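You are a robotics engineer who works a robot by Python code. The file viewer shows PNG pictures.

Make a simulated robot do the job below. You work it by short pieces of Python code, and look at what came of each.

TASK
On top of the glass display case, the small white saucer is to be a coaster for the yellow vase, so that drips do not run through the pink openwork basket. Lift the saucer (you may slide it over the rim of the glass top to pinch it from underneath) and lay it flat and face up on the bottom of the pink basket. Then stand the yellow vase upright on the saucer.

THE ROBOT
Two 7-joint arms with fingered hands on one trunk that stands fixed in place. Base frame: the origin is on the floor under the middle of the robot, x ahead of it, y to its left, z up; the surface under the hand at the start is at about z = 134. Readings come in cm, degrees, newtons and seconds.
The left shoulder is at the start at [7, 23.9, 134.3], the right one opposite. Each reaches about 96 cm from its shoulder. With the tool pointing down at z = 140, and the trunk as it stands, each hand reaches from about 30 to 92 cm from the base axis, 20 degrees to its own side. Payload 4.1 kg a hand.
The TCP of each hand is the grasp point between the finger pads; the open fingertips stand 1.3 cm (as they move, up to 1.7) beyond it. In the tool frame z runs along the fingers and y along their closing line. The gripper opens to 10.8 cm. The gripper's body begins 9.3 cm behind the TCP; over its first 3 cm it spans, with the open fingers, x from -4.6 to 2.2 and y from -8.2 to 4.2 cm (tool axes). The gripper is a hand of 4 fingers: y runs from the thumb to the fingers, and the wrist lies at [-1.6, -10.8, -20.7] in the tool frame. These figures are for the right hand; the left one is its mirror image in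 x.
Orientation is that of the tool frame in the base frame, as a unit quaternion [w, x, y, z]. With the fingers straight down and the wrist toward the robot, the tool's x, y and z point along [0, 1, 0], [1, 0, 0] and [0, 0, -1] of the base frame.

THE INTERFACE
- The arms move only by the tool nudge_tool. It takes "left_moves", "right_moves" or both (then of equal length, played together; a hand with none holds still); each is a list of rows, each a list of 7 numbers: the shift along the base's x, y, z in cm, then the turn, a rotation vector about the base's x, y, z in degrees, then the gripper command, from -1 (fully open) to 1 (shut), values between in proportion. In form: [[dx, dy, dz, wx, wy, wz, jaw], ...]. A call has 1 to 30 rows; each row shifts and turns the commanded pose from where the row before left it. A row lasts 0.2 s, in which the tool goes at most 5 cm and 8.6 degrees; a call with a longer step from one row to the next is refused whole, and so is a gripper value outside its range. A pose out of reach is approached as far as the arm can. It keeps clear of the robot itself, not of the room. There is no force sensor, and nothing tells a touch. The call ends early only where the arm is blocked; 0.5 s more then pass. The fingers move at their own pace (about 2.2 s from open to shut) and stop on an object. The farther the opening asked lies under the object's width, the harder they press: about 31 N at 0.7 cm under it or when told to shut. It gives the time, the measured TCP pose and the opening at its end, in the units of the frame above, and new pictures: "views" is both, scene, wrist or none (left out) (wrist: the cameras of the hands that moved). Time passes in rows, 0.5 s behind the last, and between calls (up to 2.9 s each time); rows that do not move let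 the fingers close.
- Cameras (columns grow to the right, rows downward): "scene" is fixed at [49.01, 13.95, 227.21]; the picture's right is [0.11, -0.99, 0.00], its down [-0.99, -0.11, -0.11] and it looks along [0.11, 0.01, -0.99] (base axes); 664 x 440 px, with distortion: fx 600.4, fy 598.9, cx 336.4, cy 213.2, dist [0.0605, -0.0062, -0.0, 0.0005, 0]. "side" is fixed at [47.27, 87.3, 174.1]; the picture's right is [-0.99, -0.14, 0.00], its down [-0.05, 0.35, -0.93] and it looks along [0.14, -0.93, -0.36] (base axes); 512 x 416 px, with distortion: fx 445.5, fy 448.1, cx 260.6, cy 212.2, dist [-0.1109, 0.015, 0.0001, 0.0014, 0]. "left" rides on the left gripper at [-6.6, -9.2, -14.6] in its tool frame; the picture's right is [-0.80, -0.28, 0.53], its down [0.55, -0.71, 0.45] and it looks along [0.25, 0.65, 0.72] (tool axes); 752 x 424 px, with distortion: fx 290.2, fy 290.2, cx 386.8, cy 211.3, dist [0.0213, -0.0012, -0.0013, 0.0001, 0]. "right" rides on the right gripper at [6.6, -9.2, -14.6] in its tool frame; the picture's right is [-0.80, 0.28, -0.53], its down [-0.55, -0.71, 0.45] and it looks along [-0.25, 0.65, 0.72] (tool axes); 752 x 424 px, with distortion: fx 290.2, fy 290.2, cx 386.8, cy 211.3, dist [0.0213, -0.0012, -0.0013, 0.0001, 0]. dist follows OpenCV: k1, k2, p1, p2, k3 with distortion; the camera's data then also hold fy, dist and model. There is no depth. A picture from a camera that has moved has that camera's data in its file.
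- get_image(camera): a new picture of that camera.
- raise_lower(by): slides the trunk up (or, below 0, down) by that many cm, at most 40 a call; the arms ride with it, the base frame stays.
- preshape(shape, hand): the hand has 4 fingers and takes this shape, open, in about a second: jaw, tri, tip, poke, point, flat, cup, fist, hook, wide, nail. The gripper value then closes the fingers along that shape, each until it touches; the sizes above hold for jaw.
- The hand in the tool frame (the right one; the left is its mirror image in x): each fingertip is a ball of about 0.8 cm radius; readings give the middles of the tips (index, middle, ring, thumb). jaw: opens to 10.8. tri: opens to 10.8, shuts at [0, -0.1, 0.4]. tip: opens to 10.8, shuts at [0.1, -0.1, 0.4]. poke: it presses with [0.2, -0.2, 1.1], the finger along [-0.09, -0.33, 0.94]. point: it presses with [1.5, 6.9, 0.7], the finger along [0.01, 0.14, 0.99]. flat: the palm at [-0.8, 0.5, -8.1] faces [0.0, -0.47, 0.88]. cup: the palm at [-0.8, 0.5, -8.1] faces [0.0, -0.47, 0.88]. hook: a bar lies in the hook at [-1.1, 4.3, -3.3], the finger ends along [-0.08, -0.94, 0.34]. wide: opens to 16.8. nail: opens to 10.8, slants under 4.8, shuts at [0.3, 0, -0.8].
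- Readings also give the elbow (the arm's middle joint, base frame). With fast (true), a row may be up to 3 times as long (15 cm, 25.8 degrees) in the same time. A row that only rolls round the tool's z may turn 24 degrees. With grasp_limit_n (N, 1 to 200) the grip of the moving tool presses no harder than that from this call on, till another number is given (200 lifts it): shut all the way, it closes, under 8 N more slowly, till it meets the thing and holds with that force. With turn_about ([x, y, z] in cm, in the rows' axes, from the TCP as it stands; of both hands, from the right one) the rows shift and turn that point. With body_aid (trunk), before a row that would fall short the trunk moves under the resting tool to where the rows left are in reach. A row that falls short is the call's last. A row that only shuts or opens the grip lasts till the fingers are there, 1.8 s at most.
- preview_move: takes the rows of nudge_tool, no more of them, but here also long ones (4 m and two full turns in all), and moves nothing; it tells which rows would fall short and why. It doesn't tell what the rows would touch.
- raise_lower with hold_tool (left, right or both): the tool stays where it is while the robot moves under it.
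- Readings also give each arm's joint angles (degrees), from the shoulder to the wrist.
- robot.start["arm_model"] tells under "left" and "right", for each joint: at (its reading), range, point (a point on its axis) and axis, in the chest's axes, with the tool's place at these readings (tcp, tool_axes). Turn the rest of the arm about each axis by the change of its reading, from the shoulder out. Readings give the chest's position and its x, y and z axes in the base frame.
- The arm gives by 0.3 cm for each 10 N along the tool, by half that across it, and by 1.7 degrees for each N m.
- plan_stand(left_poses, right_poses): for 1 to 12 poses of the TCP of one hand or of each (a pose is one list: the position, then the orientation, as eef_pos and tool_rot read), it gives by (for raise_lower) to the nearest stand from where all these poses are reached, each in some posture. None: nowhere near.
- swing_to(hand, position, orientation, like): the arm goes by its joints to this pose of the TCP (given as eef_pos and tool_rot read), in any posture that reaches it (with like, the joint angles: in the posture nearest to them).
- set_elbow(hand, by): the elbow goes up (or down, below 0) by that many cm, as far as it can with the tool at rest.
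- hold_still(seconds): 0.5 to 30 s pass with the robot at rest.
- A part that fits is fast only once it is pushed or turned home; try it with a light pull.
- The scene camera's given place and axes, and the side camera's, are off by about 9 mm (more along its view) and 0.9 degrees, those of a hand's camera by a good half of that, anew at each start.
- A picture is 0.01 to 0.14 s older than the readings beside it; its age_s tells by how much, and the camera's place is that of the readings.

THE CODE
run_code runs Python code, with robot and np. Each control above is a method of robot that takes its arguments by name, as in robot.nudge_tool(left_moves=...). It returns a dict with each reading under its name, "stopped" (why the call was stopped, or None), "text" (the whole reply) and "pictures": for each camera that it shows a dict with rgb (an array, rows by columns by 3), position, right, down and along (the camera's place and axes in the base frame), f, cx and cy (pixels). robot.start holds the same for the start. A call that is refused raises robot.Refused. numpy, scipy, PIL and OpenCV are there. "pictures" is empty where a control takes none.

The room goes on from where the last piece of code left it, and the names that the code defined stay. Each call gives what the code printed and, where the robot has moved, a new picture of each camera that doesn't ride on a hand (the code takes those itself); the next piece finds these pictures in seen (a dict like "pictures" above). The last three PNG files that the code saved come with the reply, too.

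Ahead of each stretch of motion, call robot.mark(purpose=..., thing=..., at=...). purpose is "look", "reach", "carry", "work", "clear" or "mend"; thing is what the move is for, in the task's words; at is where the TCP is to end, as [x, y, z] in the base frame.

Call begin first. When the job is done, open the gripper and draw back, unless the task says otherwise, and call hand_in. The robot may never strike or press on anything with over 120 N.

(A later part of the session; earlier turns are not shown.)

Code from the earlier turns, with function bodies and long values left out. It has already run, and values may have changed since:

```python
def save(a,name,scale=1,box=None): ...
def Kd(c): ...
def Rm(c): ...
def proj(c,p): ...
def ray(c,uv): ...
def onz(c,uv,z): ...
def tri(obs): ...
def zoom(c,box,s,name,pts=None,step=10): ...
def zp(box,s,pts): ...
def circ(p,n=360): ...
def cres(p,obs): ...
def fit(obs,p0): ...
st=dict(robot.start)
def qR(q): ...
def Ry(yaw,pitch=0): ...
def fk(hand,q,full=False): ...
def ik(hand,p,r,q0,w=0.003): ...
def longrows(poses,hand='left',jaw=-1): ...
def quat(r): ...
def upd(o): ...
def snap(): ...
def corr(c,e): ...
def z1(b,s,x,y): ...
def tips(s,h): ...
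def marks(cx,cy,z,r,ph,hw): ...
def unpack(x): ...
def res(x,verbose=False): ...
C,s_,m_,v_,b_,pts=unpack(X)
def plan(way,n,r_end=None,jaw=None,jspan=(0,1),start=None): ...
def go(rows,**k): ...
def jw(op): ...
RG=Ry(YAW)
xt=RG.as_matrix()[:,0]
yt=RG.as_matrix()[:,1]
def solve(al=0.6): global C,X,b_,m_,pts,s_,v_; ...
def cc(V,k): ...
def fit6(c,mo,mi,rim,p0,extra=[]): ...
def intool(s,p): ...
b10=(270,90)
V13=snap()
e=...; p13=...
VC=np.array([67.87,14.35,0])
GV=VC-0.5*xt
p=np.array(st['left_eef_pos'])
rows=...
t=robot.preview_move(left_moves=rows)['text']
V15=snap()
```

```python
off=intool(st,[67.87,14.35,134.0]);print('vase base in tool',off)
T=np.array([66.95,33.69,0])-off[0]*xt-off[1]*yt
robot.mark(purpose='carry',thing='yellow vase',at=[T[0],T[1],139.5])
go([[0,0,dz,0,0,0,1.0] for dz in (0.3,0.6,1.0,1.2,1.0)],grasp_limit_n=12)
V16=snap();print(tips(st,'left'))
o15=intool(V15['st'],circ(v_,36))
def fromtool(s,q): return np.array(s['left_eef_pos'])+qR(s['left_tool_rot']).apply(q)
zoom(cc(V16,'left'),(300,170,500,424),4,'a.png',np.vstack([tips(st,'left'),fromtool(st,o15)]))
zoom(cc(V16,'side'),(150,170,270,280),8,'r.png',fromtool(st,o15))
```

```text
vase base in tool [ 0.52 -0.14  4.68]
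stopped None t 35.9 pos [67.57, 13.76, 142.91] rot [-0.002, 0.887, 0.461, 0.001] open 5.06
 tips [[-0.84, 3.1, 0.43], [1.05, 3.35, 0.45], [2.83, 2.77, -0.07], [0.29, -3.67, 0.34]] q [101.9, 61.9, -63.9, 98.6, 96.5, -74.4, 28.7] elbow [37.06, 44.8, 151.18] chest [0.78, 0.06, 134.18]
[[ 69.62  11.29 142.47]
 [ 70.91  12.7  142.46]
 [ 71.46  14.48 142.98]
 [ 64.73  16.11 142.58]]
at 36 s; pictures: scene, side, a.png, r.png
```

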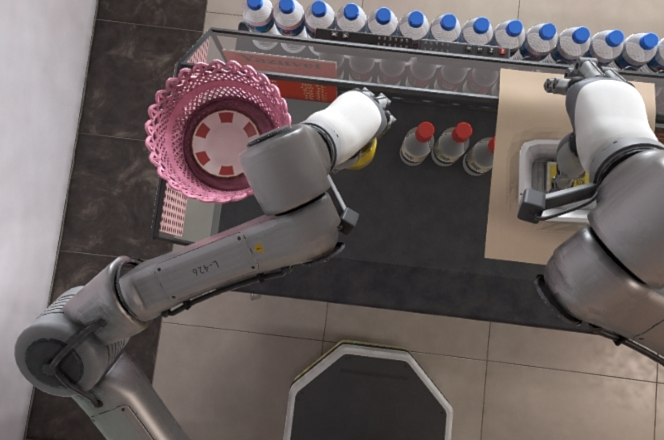

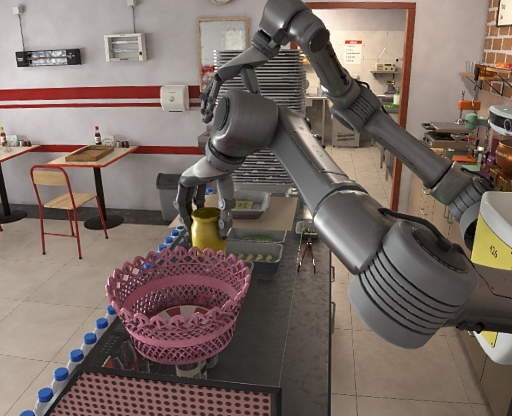

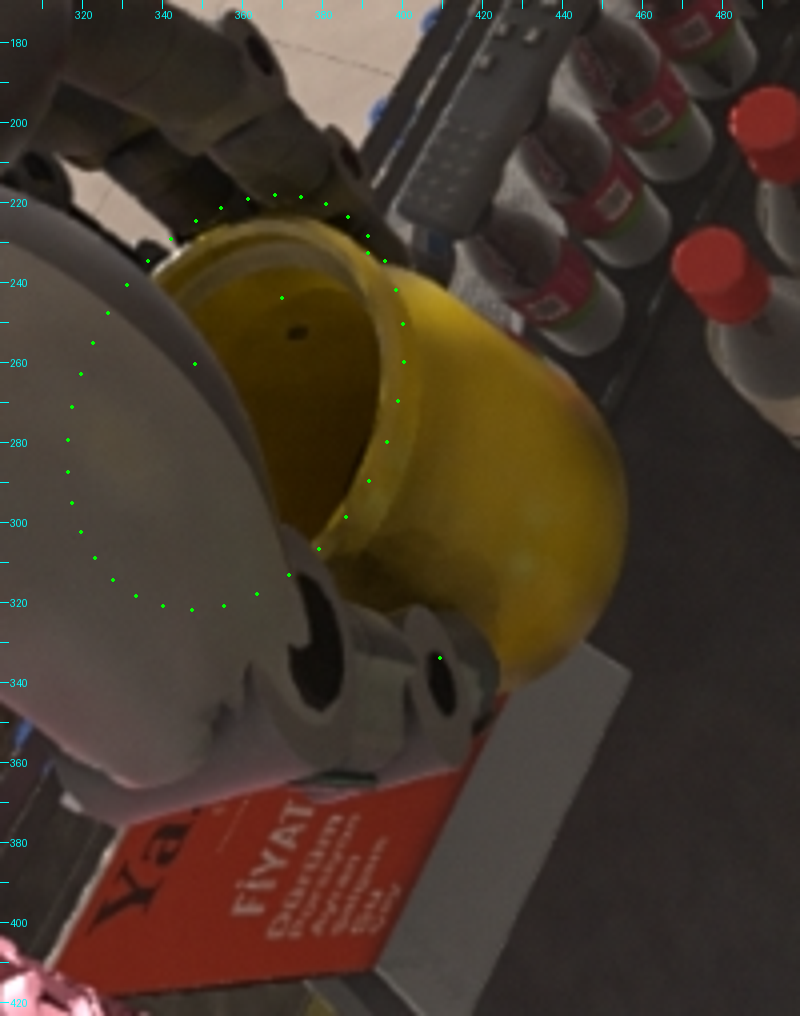

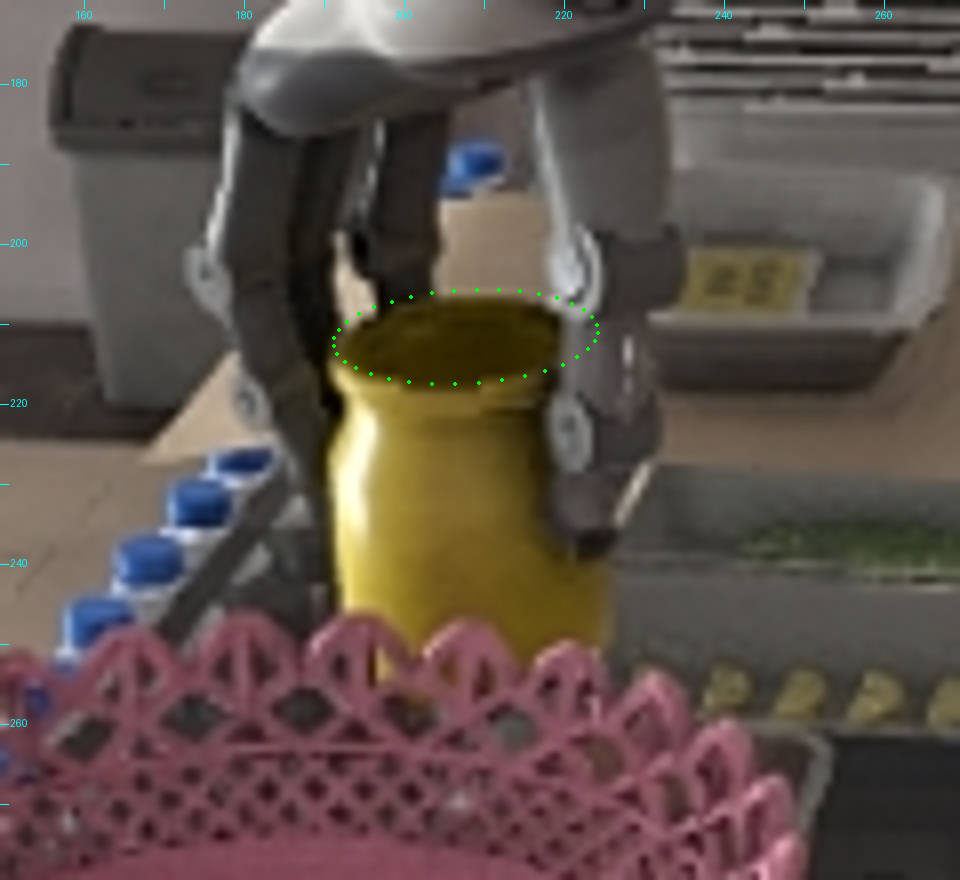

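```python
p=np.array(st['left_eef_pos'])
rows=plan([[p[0],p[1]+0.8,148.0],[67.4,17.5,150.5],[67.1,24,150.9],[66.85,30.5,150.0],[T[0],T[1]-0.2,146.5],[T[0],T[1],141.0]],20,RG)
print(np.round(p+np.cumsum(np.array(rows)[:,:3],0),1))
t=robot.preview_move(left_moves=rows)['text'];print(t)
if 'every row' in t:
    go(rows)
    V17=snap();print(tips(st,'left'))
    base=fromtool(st,off);print('base',base)
    zoom(cc(V17,'left'),(290,150,560,424),4,'a.png',np.vstack([circ(np.r_[p13[:3],5.2],36),circ([base[0],base[1],base[2]+0.6,3.1],36)]))
    zoom(cc(V17,'side'),(120,210,260,350),7,'r.png',fromtool(st,o15))
```

```text
[[ 67.6  13.8 143.5]
 [ 67.6  13.8 144.4]
 [ 67.6  14.  145.6]
 [ 67.6  14.3 147. ]
 [ 67.6  14.7 148.3]
 [ 67.5  16.  149.8]
 [ 67.4  17.9 150.5]
 [ 67.3  19.9 150.7]
 [ 67.2  22.1 150.9]
 [ 67.1  24.4 150.9]
 [ 67.   26.8 150.7]
 [ 66.9  29.  150.4]
 [ 66.8  30.8 149.9]
 [ 66.8  32.2 148.4]
 [ 66.8  33.  146.6]
 [ 66.8  33.1 145. ]
 [ 66.8  33.1 143.6]
 [ 66.8  33.2 142.5]
 [ 66.8  33.2 141.6]
 [ 66.8  33.2 141. ]]
every row is in reach
left fingertips at the last pose, as now bent (base frame): [[68.9, 30.7, 140.6], [70.2, 32.1, 140.6], [70.7, 33.9, 141.0], [64.0, 35.6, 140.7]]
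stopped None t 41.2 pos [66.83, 33.09, 141.0] rot [-0.001, 0.885, 0.465, 0.0] open 4.92
 tips [[-0.88, 3.09, 0.54], [1.02, 3.5, 0.52], [2.82, 2.8, 0.05], [0.3, -3.51, 0.36]] q [92.0, 79.4, -59.3, 96.0, 104.8, -74.5, 7.3] elbow [29.38, 53.87, 148.37] chest [0.65, 0.2, 134.5]
[[ 68.87  30.61 140.45]
 [ 70.29  31.95 140.47]
 [ 70.74  33.82 140.95]
 [ 64.11  35.33 140.65]]
base [ 67.01  33.61 136.32]
at 41 s; pictures: scene, side, a.png, r.png
```

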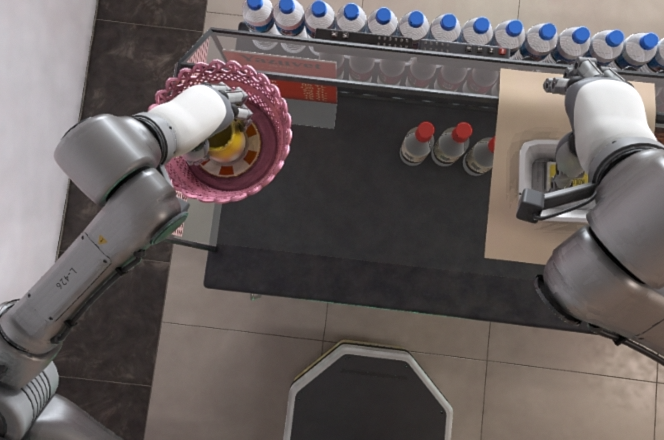

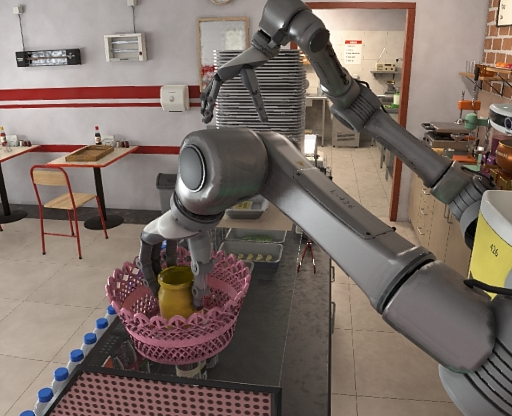

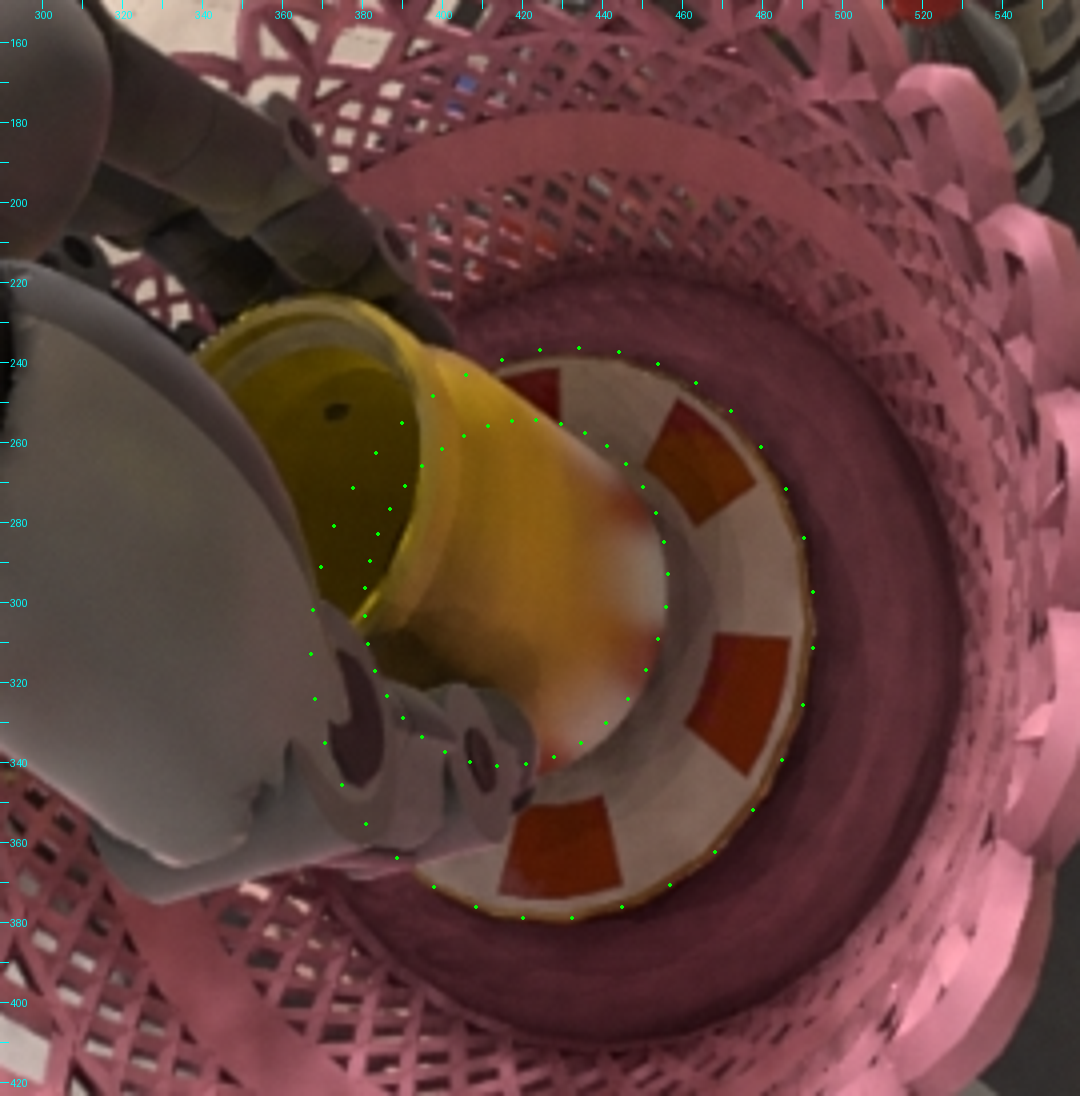

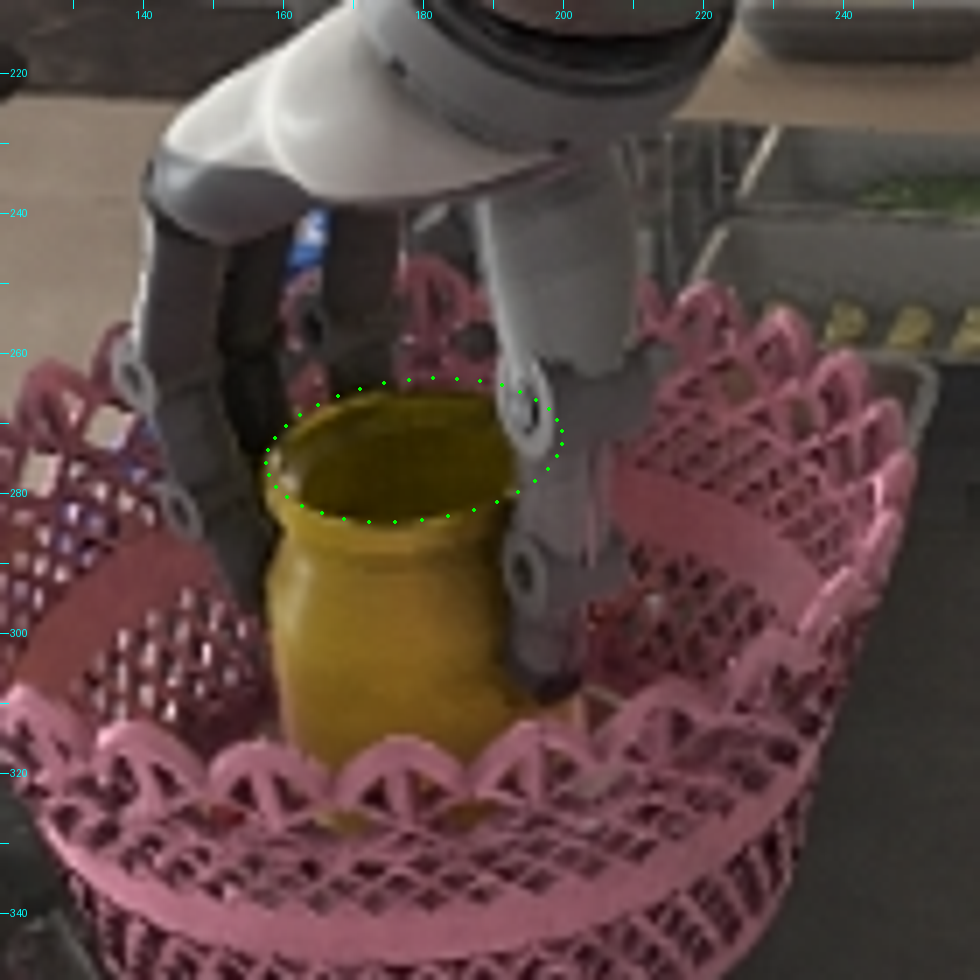

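```python
p=np.array(st['left_eef_pos']);d=np.array([T[0],T[1],139.42])-p
go([list(map(float,np.r_[d*f,0,0,0,1.0])) for f in (0.2,0.27,0.23,0.15,0.1,0.05)])
V18=snap();print(tips(st,'left'))
base=fromtool(st,off);print('base',base)
zoom(cc(V18,'left'),(290,150,560,424),4,'a.png',np.vstack([circ(np.r_[p13[:3],5.2],36),circ([base[0],base[1],base[2]+0.6,3.1],36)]))
zoom(cc(V18,'side'),(120,210,260,350),7,'r.png',fromtool(st,o15))
```

```text
stopped None t 42.9 pos [66.7, 33.34, 139.65] rot [-0.001, 0.885, 0.465, 0.001] open 5.02
 tips [[-0.88, 3.09, 0.54], [1.02, 3.5, 0.52], [2.82, 2.8, 0.05], [0.3, -3.51, 0.36]] q [91.9, 80.2, -61.2, 97.1, 104.9, -72.4, 7.1] elbow [28.85, 54.11, 148.07] chest [0.59, 0.1, 134.3]
[[ 68.75  30.86 139.11]
 [ 70.16  32.2  139.13]
 [ 70.61  34.07 139.61]
 [ 63.98  35.58 139.29]]
base [ 66.89  33.86 134.97]
at 43 s; pictures: scene, side, a.png, r.png
```

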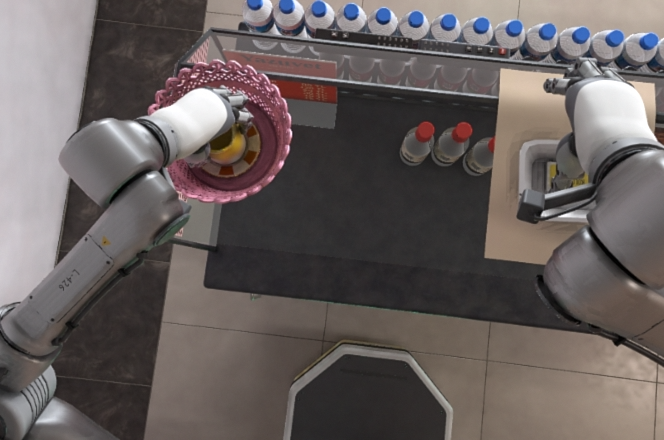

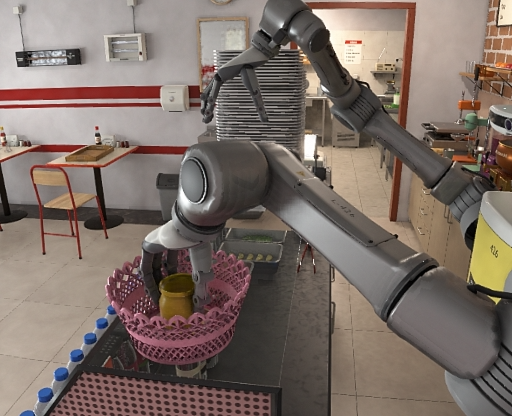

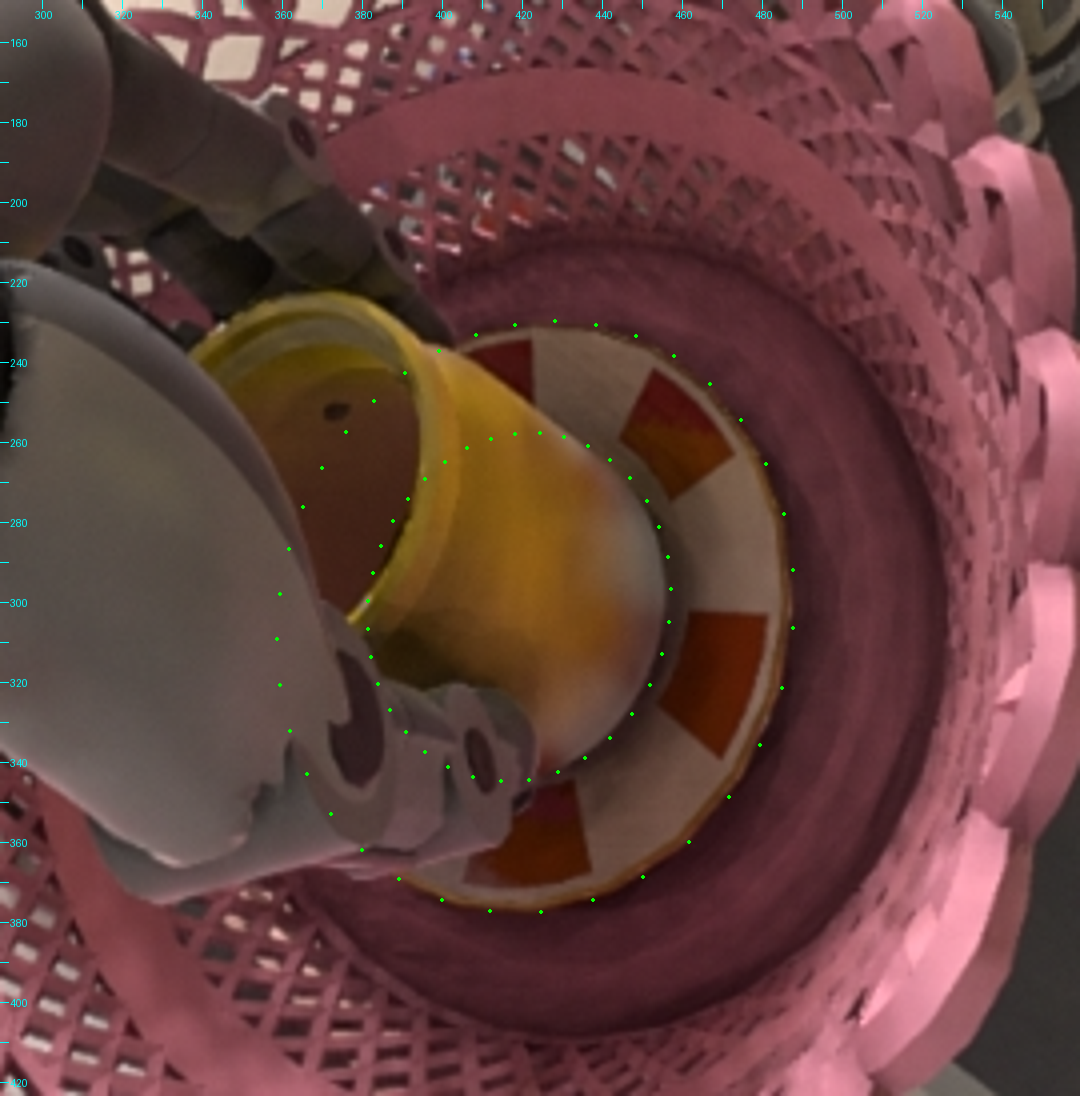

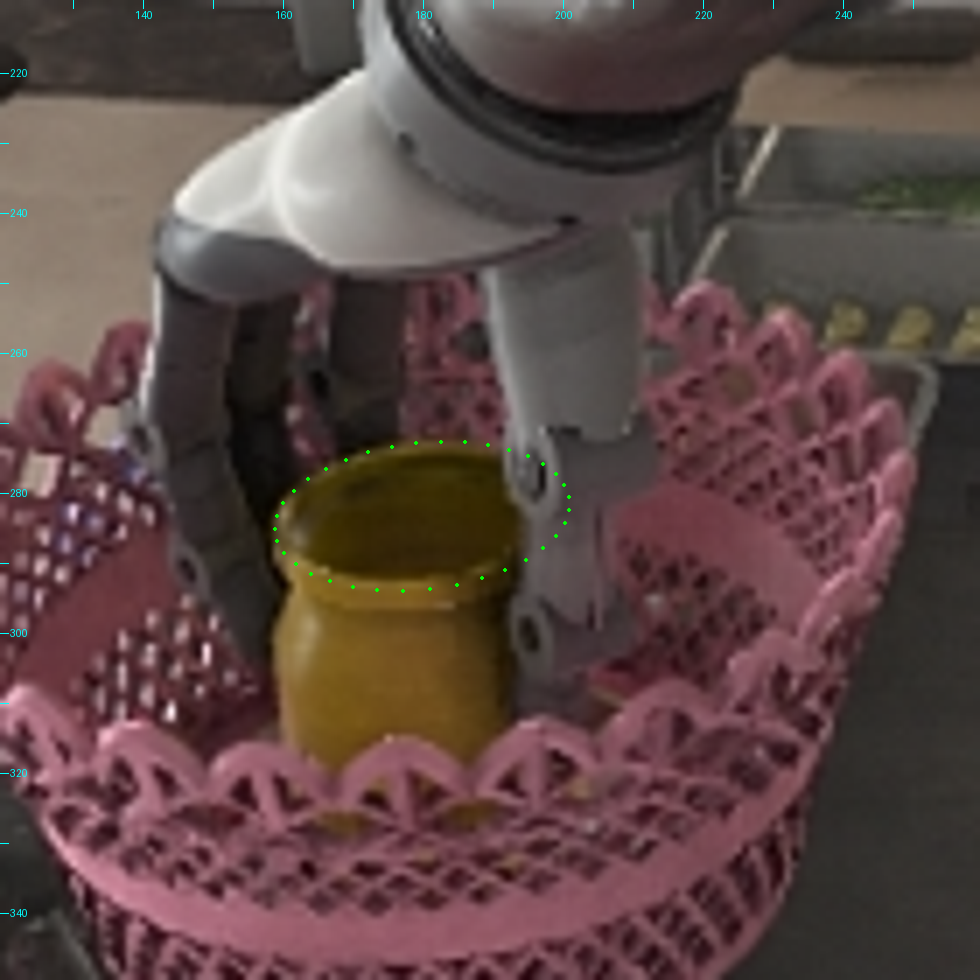

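```python
robot.mark(purpose='clear',thing='yellow vase',at=[58,36,156])
go([[0,0,0.1,0,0,0,jw(7.0)],[0,0,0,0,0,0,jw(9.5)],[0,0,0,0,0,0,jw(9.5)]])
V19=snap();print(tips(st,'left'))
zoom(cc(V19,'left'),(290,150,560,424),4,'a.png',np.vstack([tips(st,'left')]))
zoom(cc(V19,'side'),(120,210,260,350),7,'r.png',fromtool(V18['st'],o15))
```

```text
stopped None t 45.0 pos [66.6, 33.37, 139.47] rot [-0.001, 0.885, 0.465, 0.0] open 9.32
 tips [[-0.9, 5.51, 0.45], [0.94, 5.49, 0.4], [2.65, 5.58, 0.01], [0.66, -5.49, 0.24]] q [91.8, 80.3, -61.3, 97.4, 104.9, -72.3, 7.2] elbow [29.07, 53.97, 148.26] chest [0.62, 0.14, 134.29]
[[ 70.63  29.5  139.01]
 [ 71.65  31.03 139.06]
 [ 72.7   32.39 139.45]
 [ 62.45  37.03 139.24]]
at 45 s; pictures: scene, side, a.png, r.png
```

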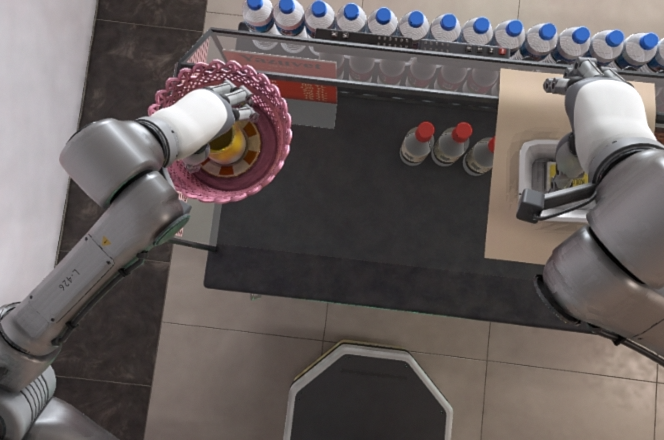

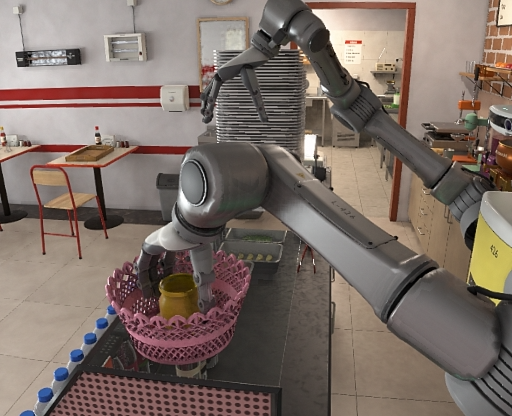

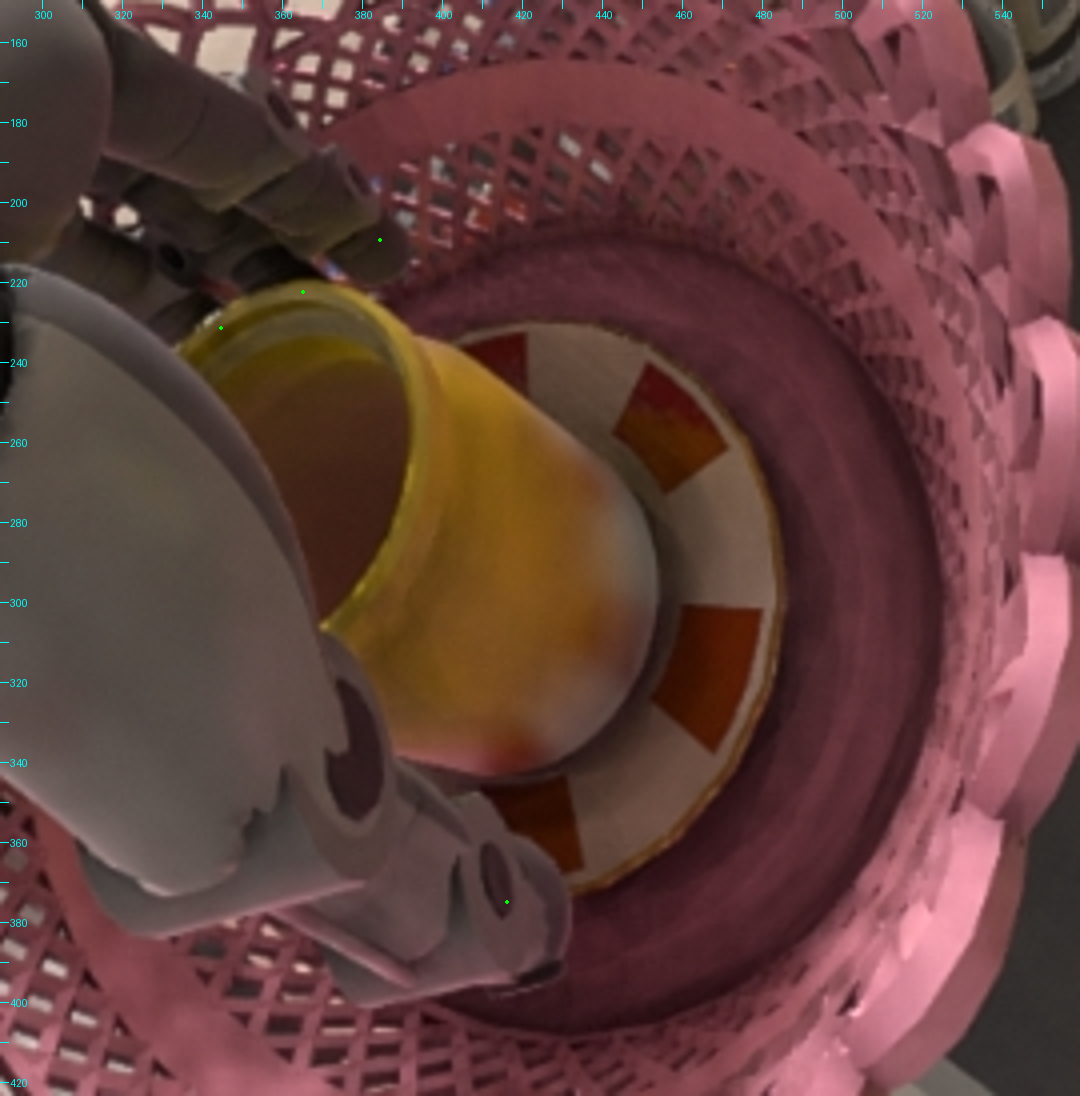

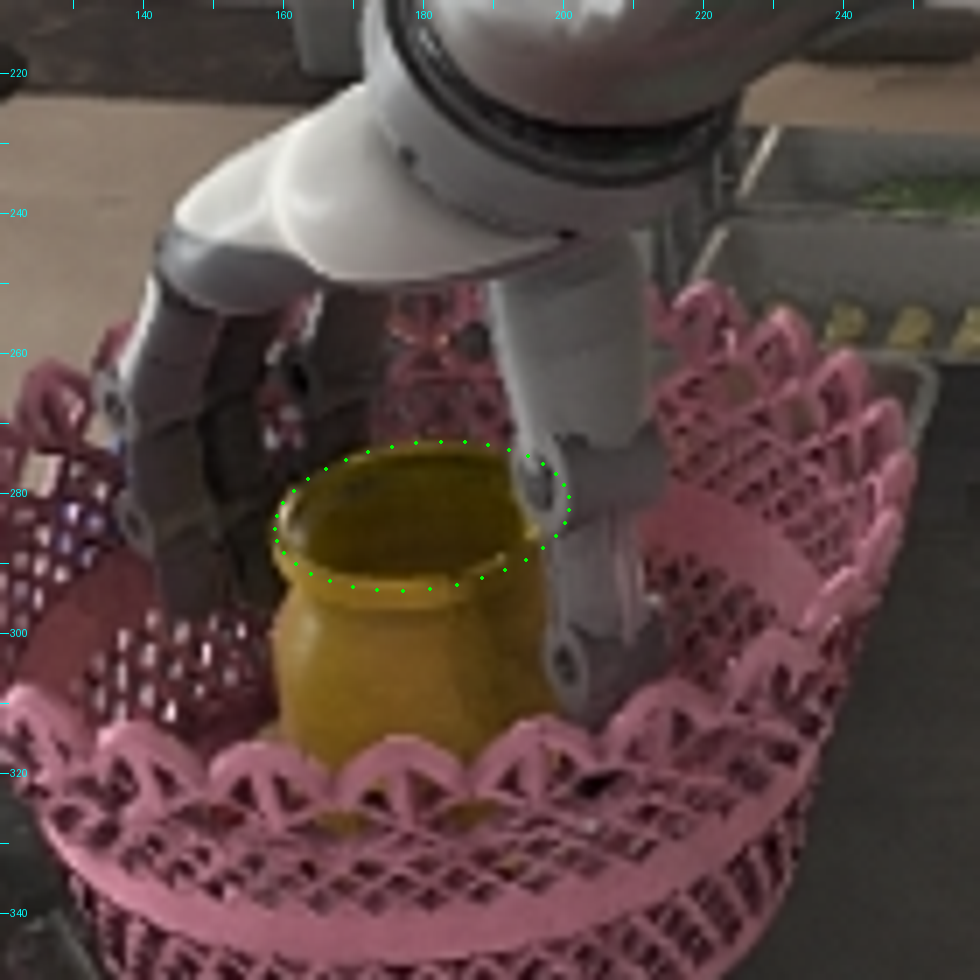

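```python
p=np.array(st['left_eef_pos'])
robot.mark(purpose='clear',thing='yellow vase',at=[54,36,158])
rows=plan([[p[0],p[1],145.5],[65.2,33.6,150.5],[60,34.8,155.5],[54,36,158]],12,RG)
t=robot.preview_move(left_moves=rows)['text'];print(t)
if 'every row' in t:
    go(rows)
    V20=snap()
    zoom(cc(V20,'scene'),(135,45,310,220),6,'a.png')
    zoom(cc(V20,'side'),(90,210,270,380),6,'r.png')
    zoom(cc(V20,'left'),(300,60,600,330),4,'l.png')
```

```text
every row is in reach
left fingertips at the last pose, as now bent (base frame): [[58.1, 32.1, 157.5], [59.2, 33.5, 157.6], [60.3, 34.9, 158.0], [50.0, 39.6, 157.8]]
stopped None t 47.8 pos [54.16, 35.92, 157.99] rot [0.002, 0.888, 0.461, 0.0] open 9.32
 tips [[-0.9, 5.51, 0.45], [0.94, 5.49, 0.4], [2.65, 5.58, 0.01], [0.66, -5.49, 0.24]] q [110.4, 85.6, -53.8, 91.6, 116.4, -96.2, 9.6] elbow [23.78, 54.1, 154.5] chest [0.47, 0.23, 134.32]
at 48 s; pictures: scene, side, a.png, r.png, l.png
```

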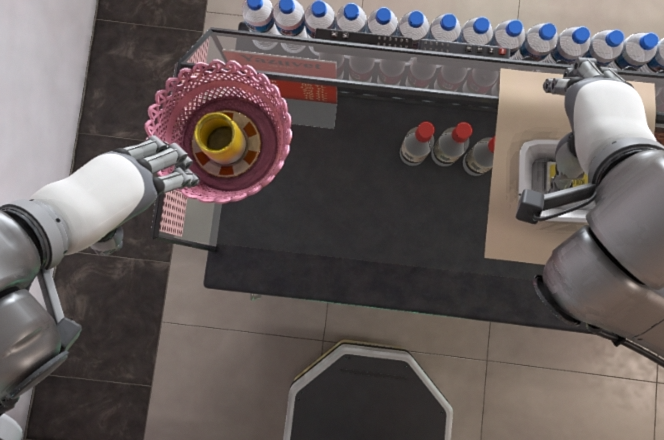

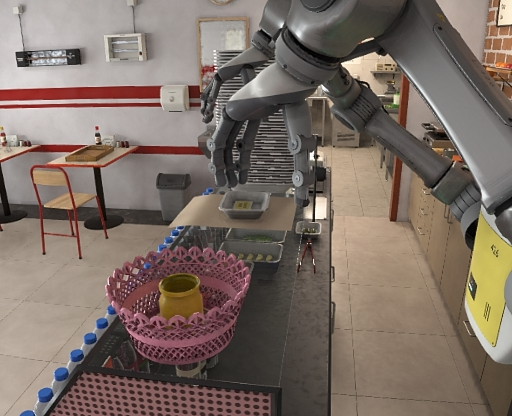

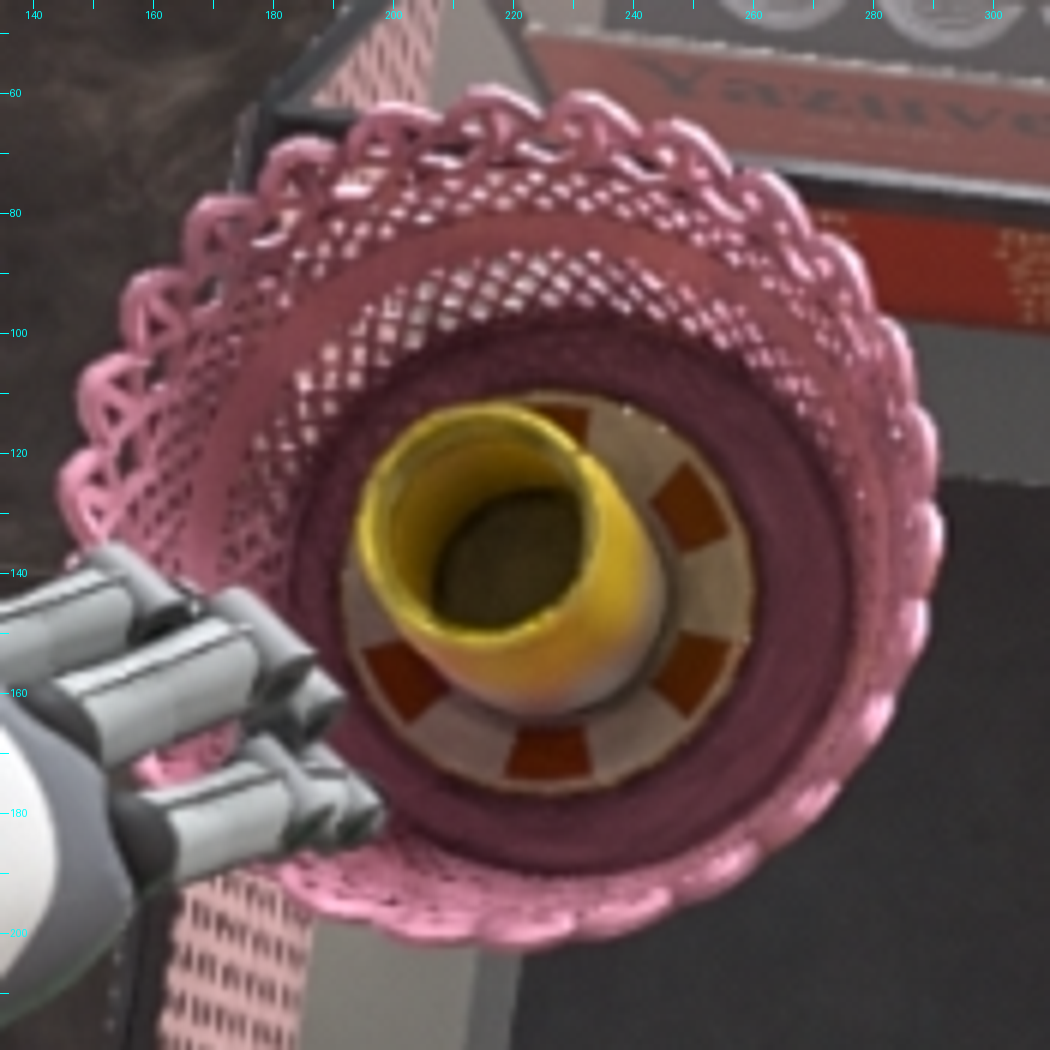

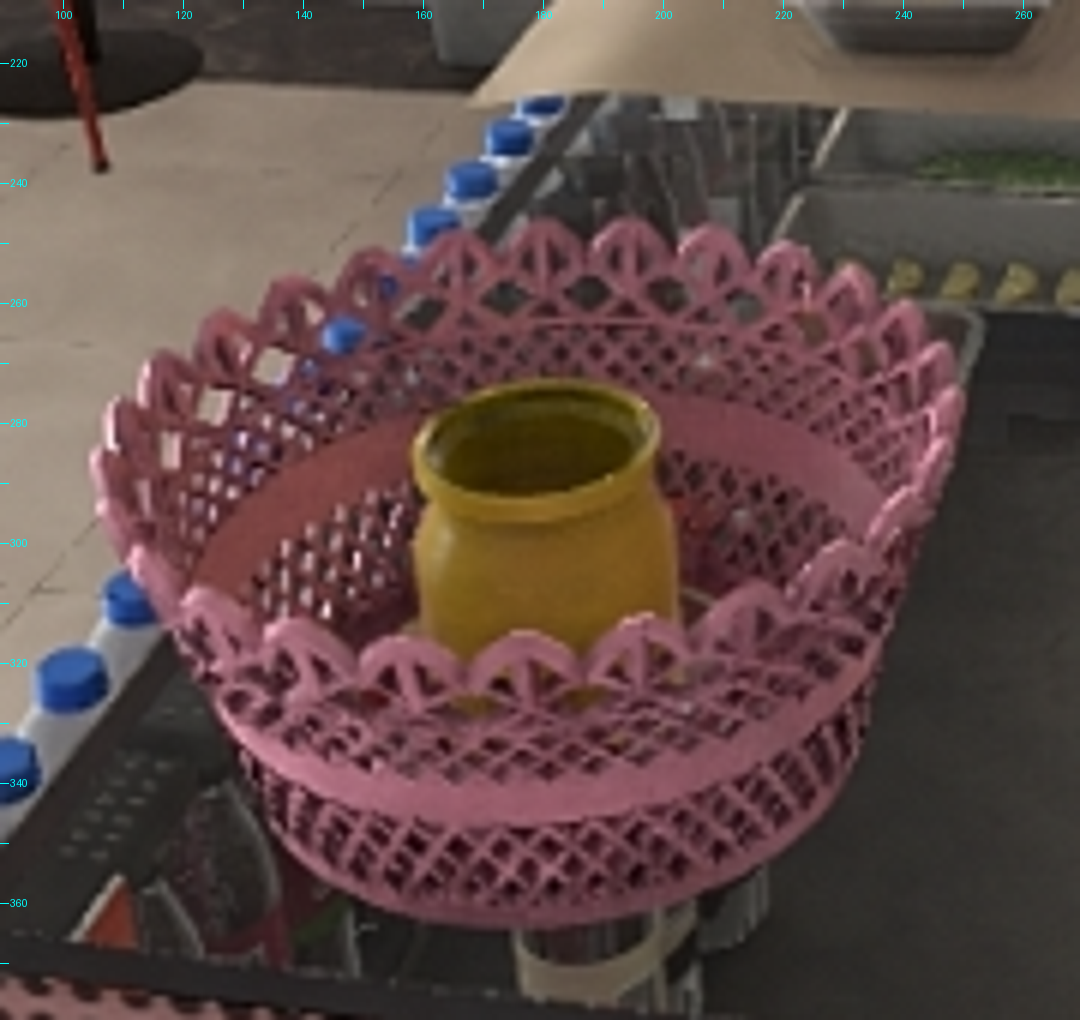

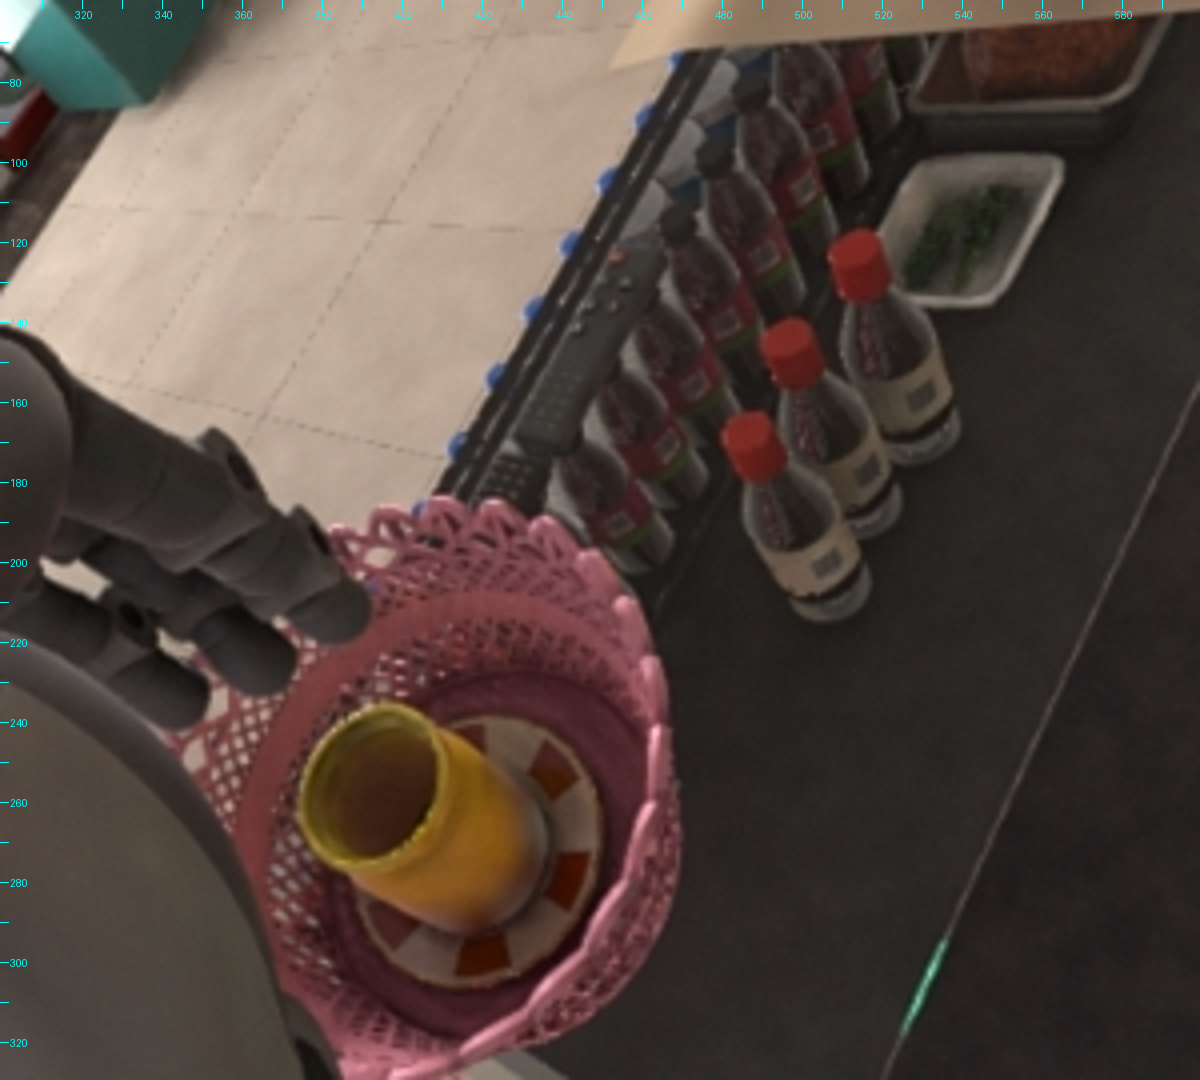

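```python
print('vase rim',fit([(cc(V20,'scene'),zp((135,45),6,[(357,525),(395,437),(482,400),(565,435),(603,525),(567,612),(482,648),(395,613)])),
(cc(V20,'side'),zp((90,210),6,[(412,458),(450,405),(555,378),(630,390),(661,428),(620,485),(520,508),(445,495)])),
(cc(V20,'left'),zp((300,60),4,[(299,805),(325,735),(388,703),(435,720),(450,775),(420,840),(355,872),(312,852)]))],[67,33.7,142.6,2.94]))
print('saucer rim',fit([(cc(V20,'scene'),zp((135,45),6,[(560,392),(690,450),(755,595),(695,737),(548,798),(405,740),(340,600)])),
(cc(V20,'left'),zp((300,60),4,[(490,713),(570,750),(603,830),(540,965),(460,990),(385,960),(356,900)]))],[67,33.7,135.7,5.2]))
```

```text
vase rim (array([ 66.96,  34.02, 142.74,   2.93]), 0.41)
saucer rim (array([ 67.03,  33.92, 135.52,   5.26]), 0.85)
at 48 s; pictures: none, as the robot has not moved
```

Request:
hand_in()

```text
Handed in.
```

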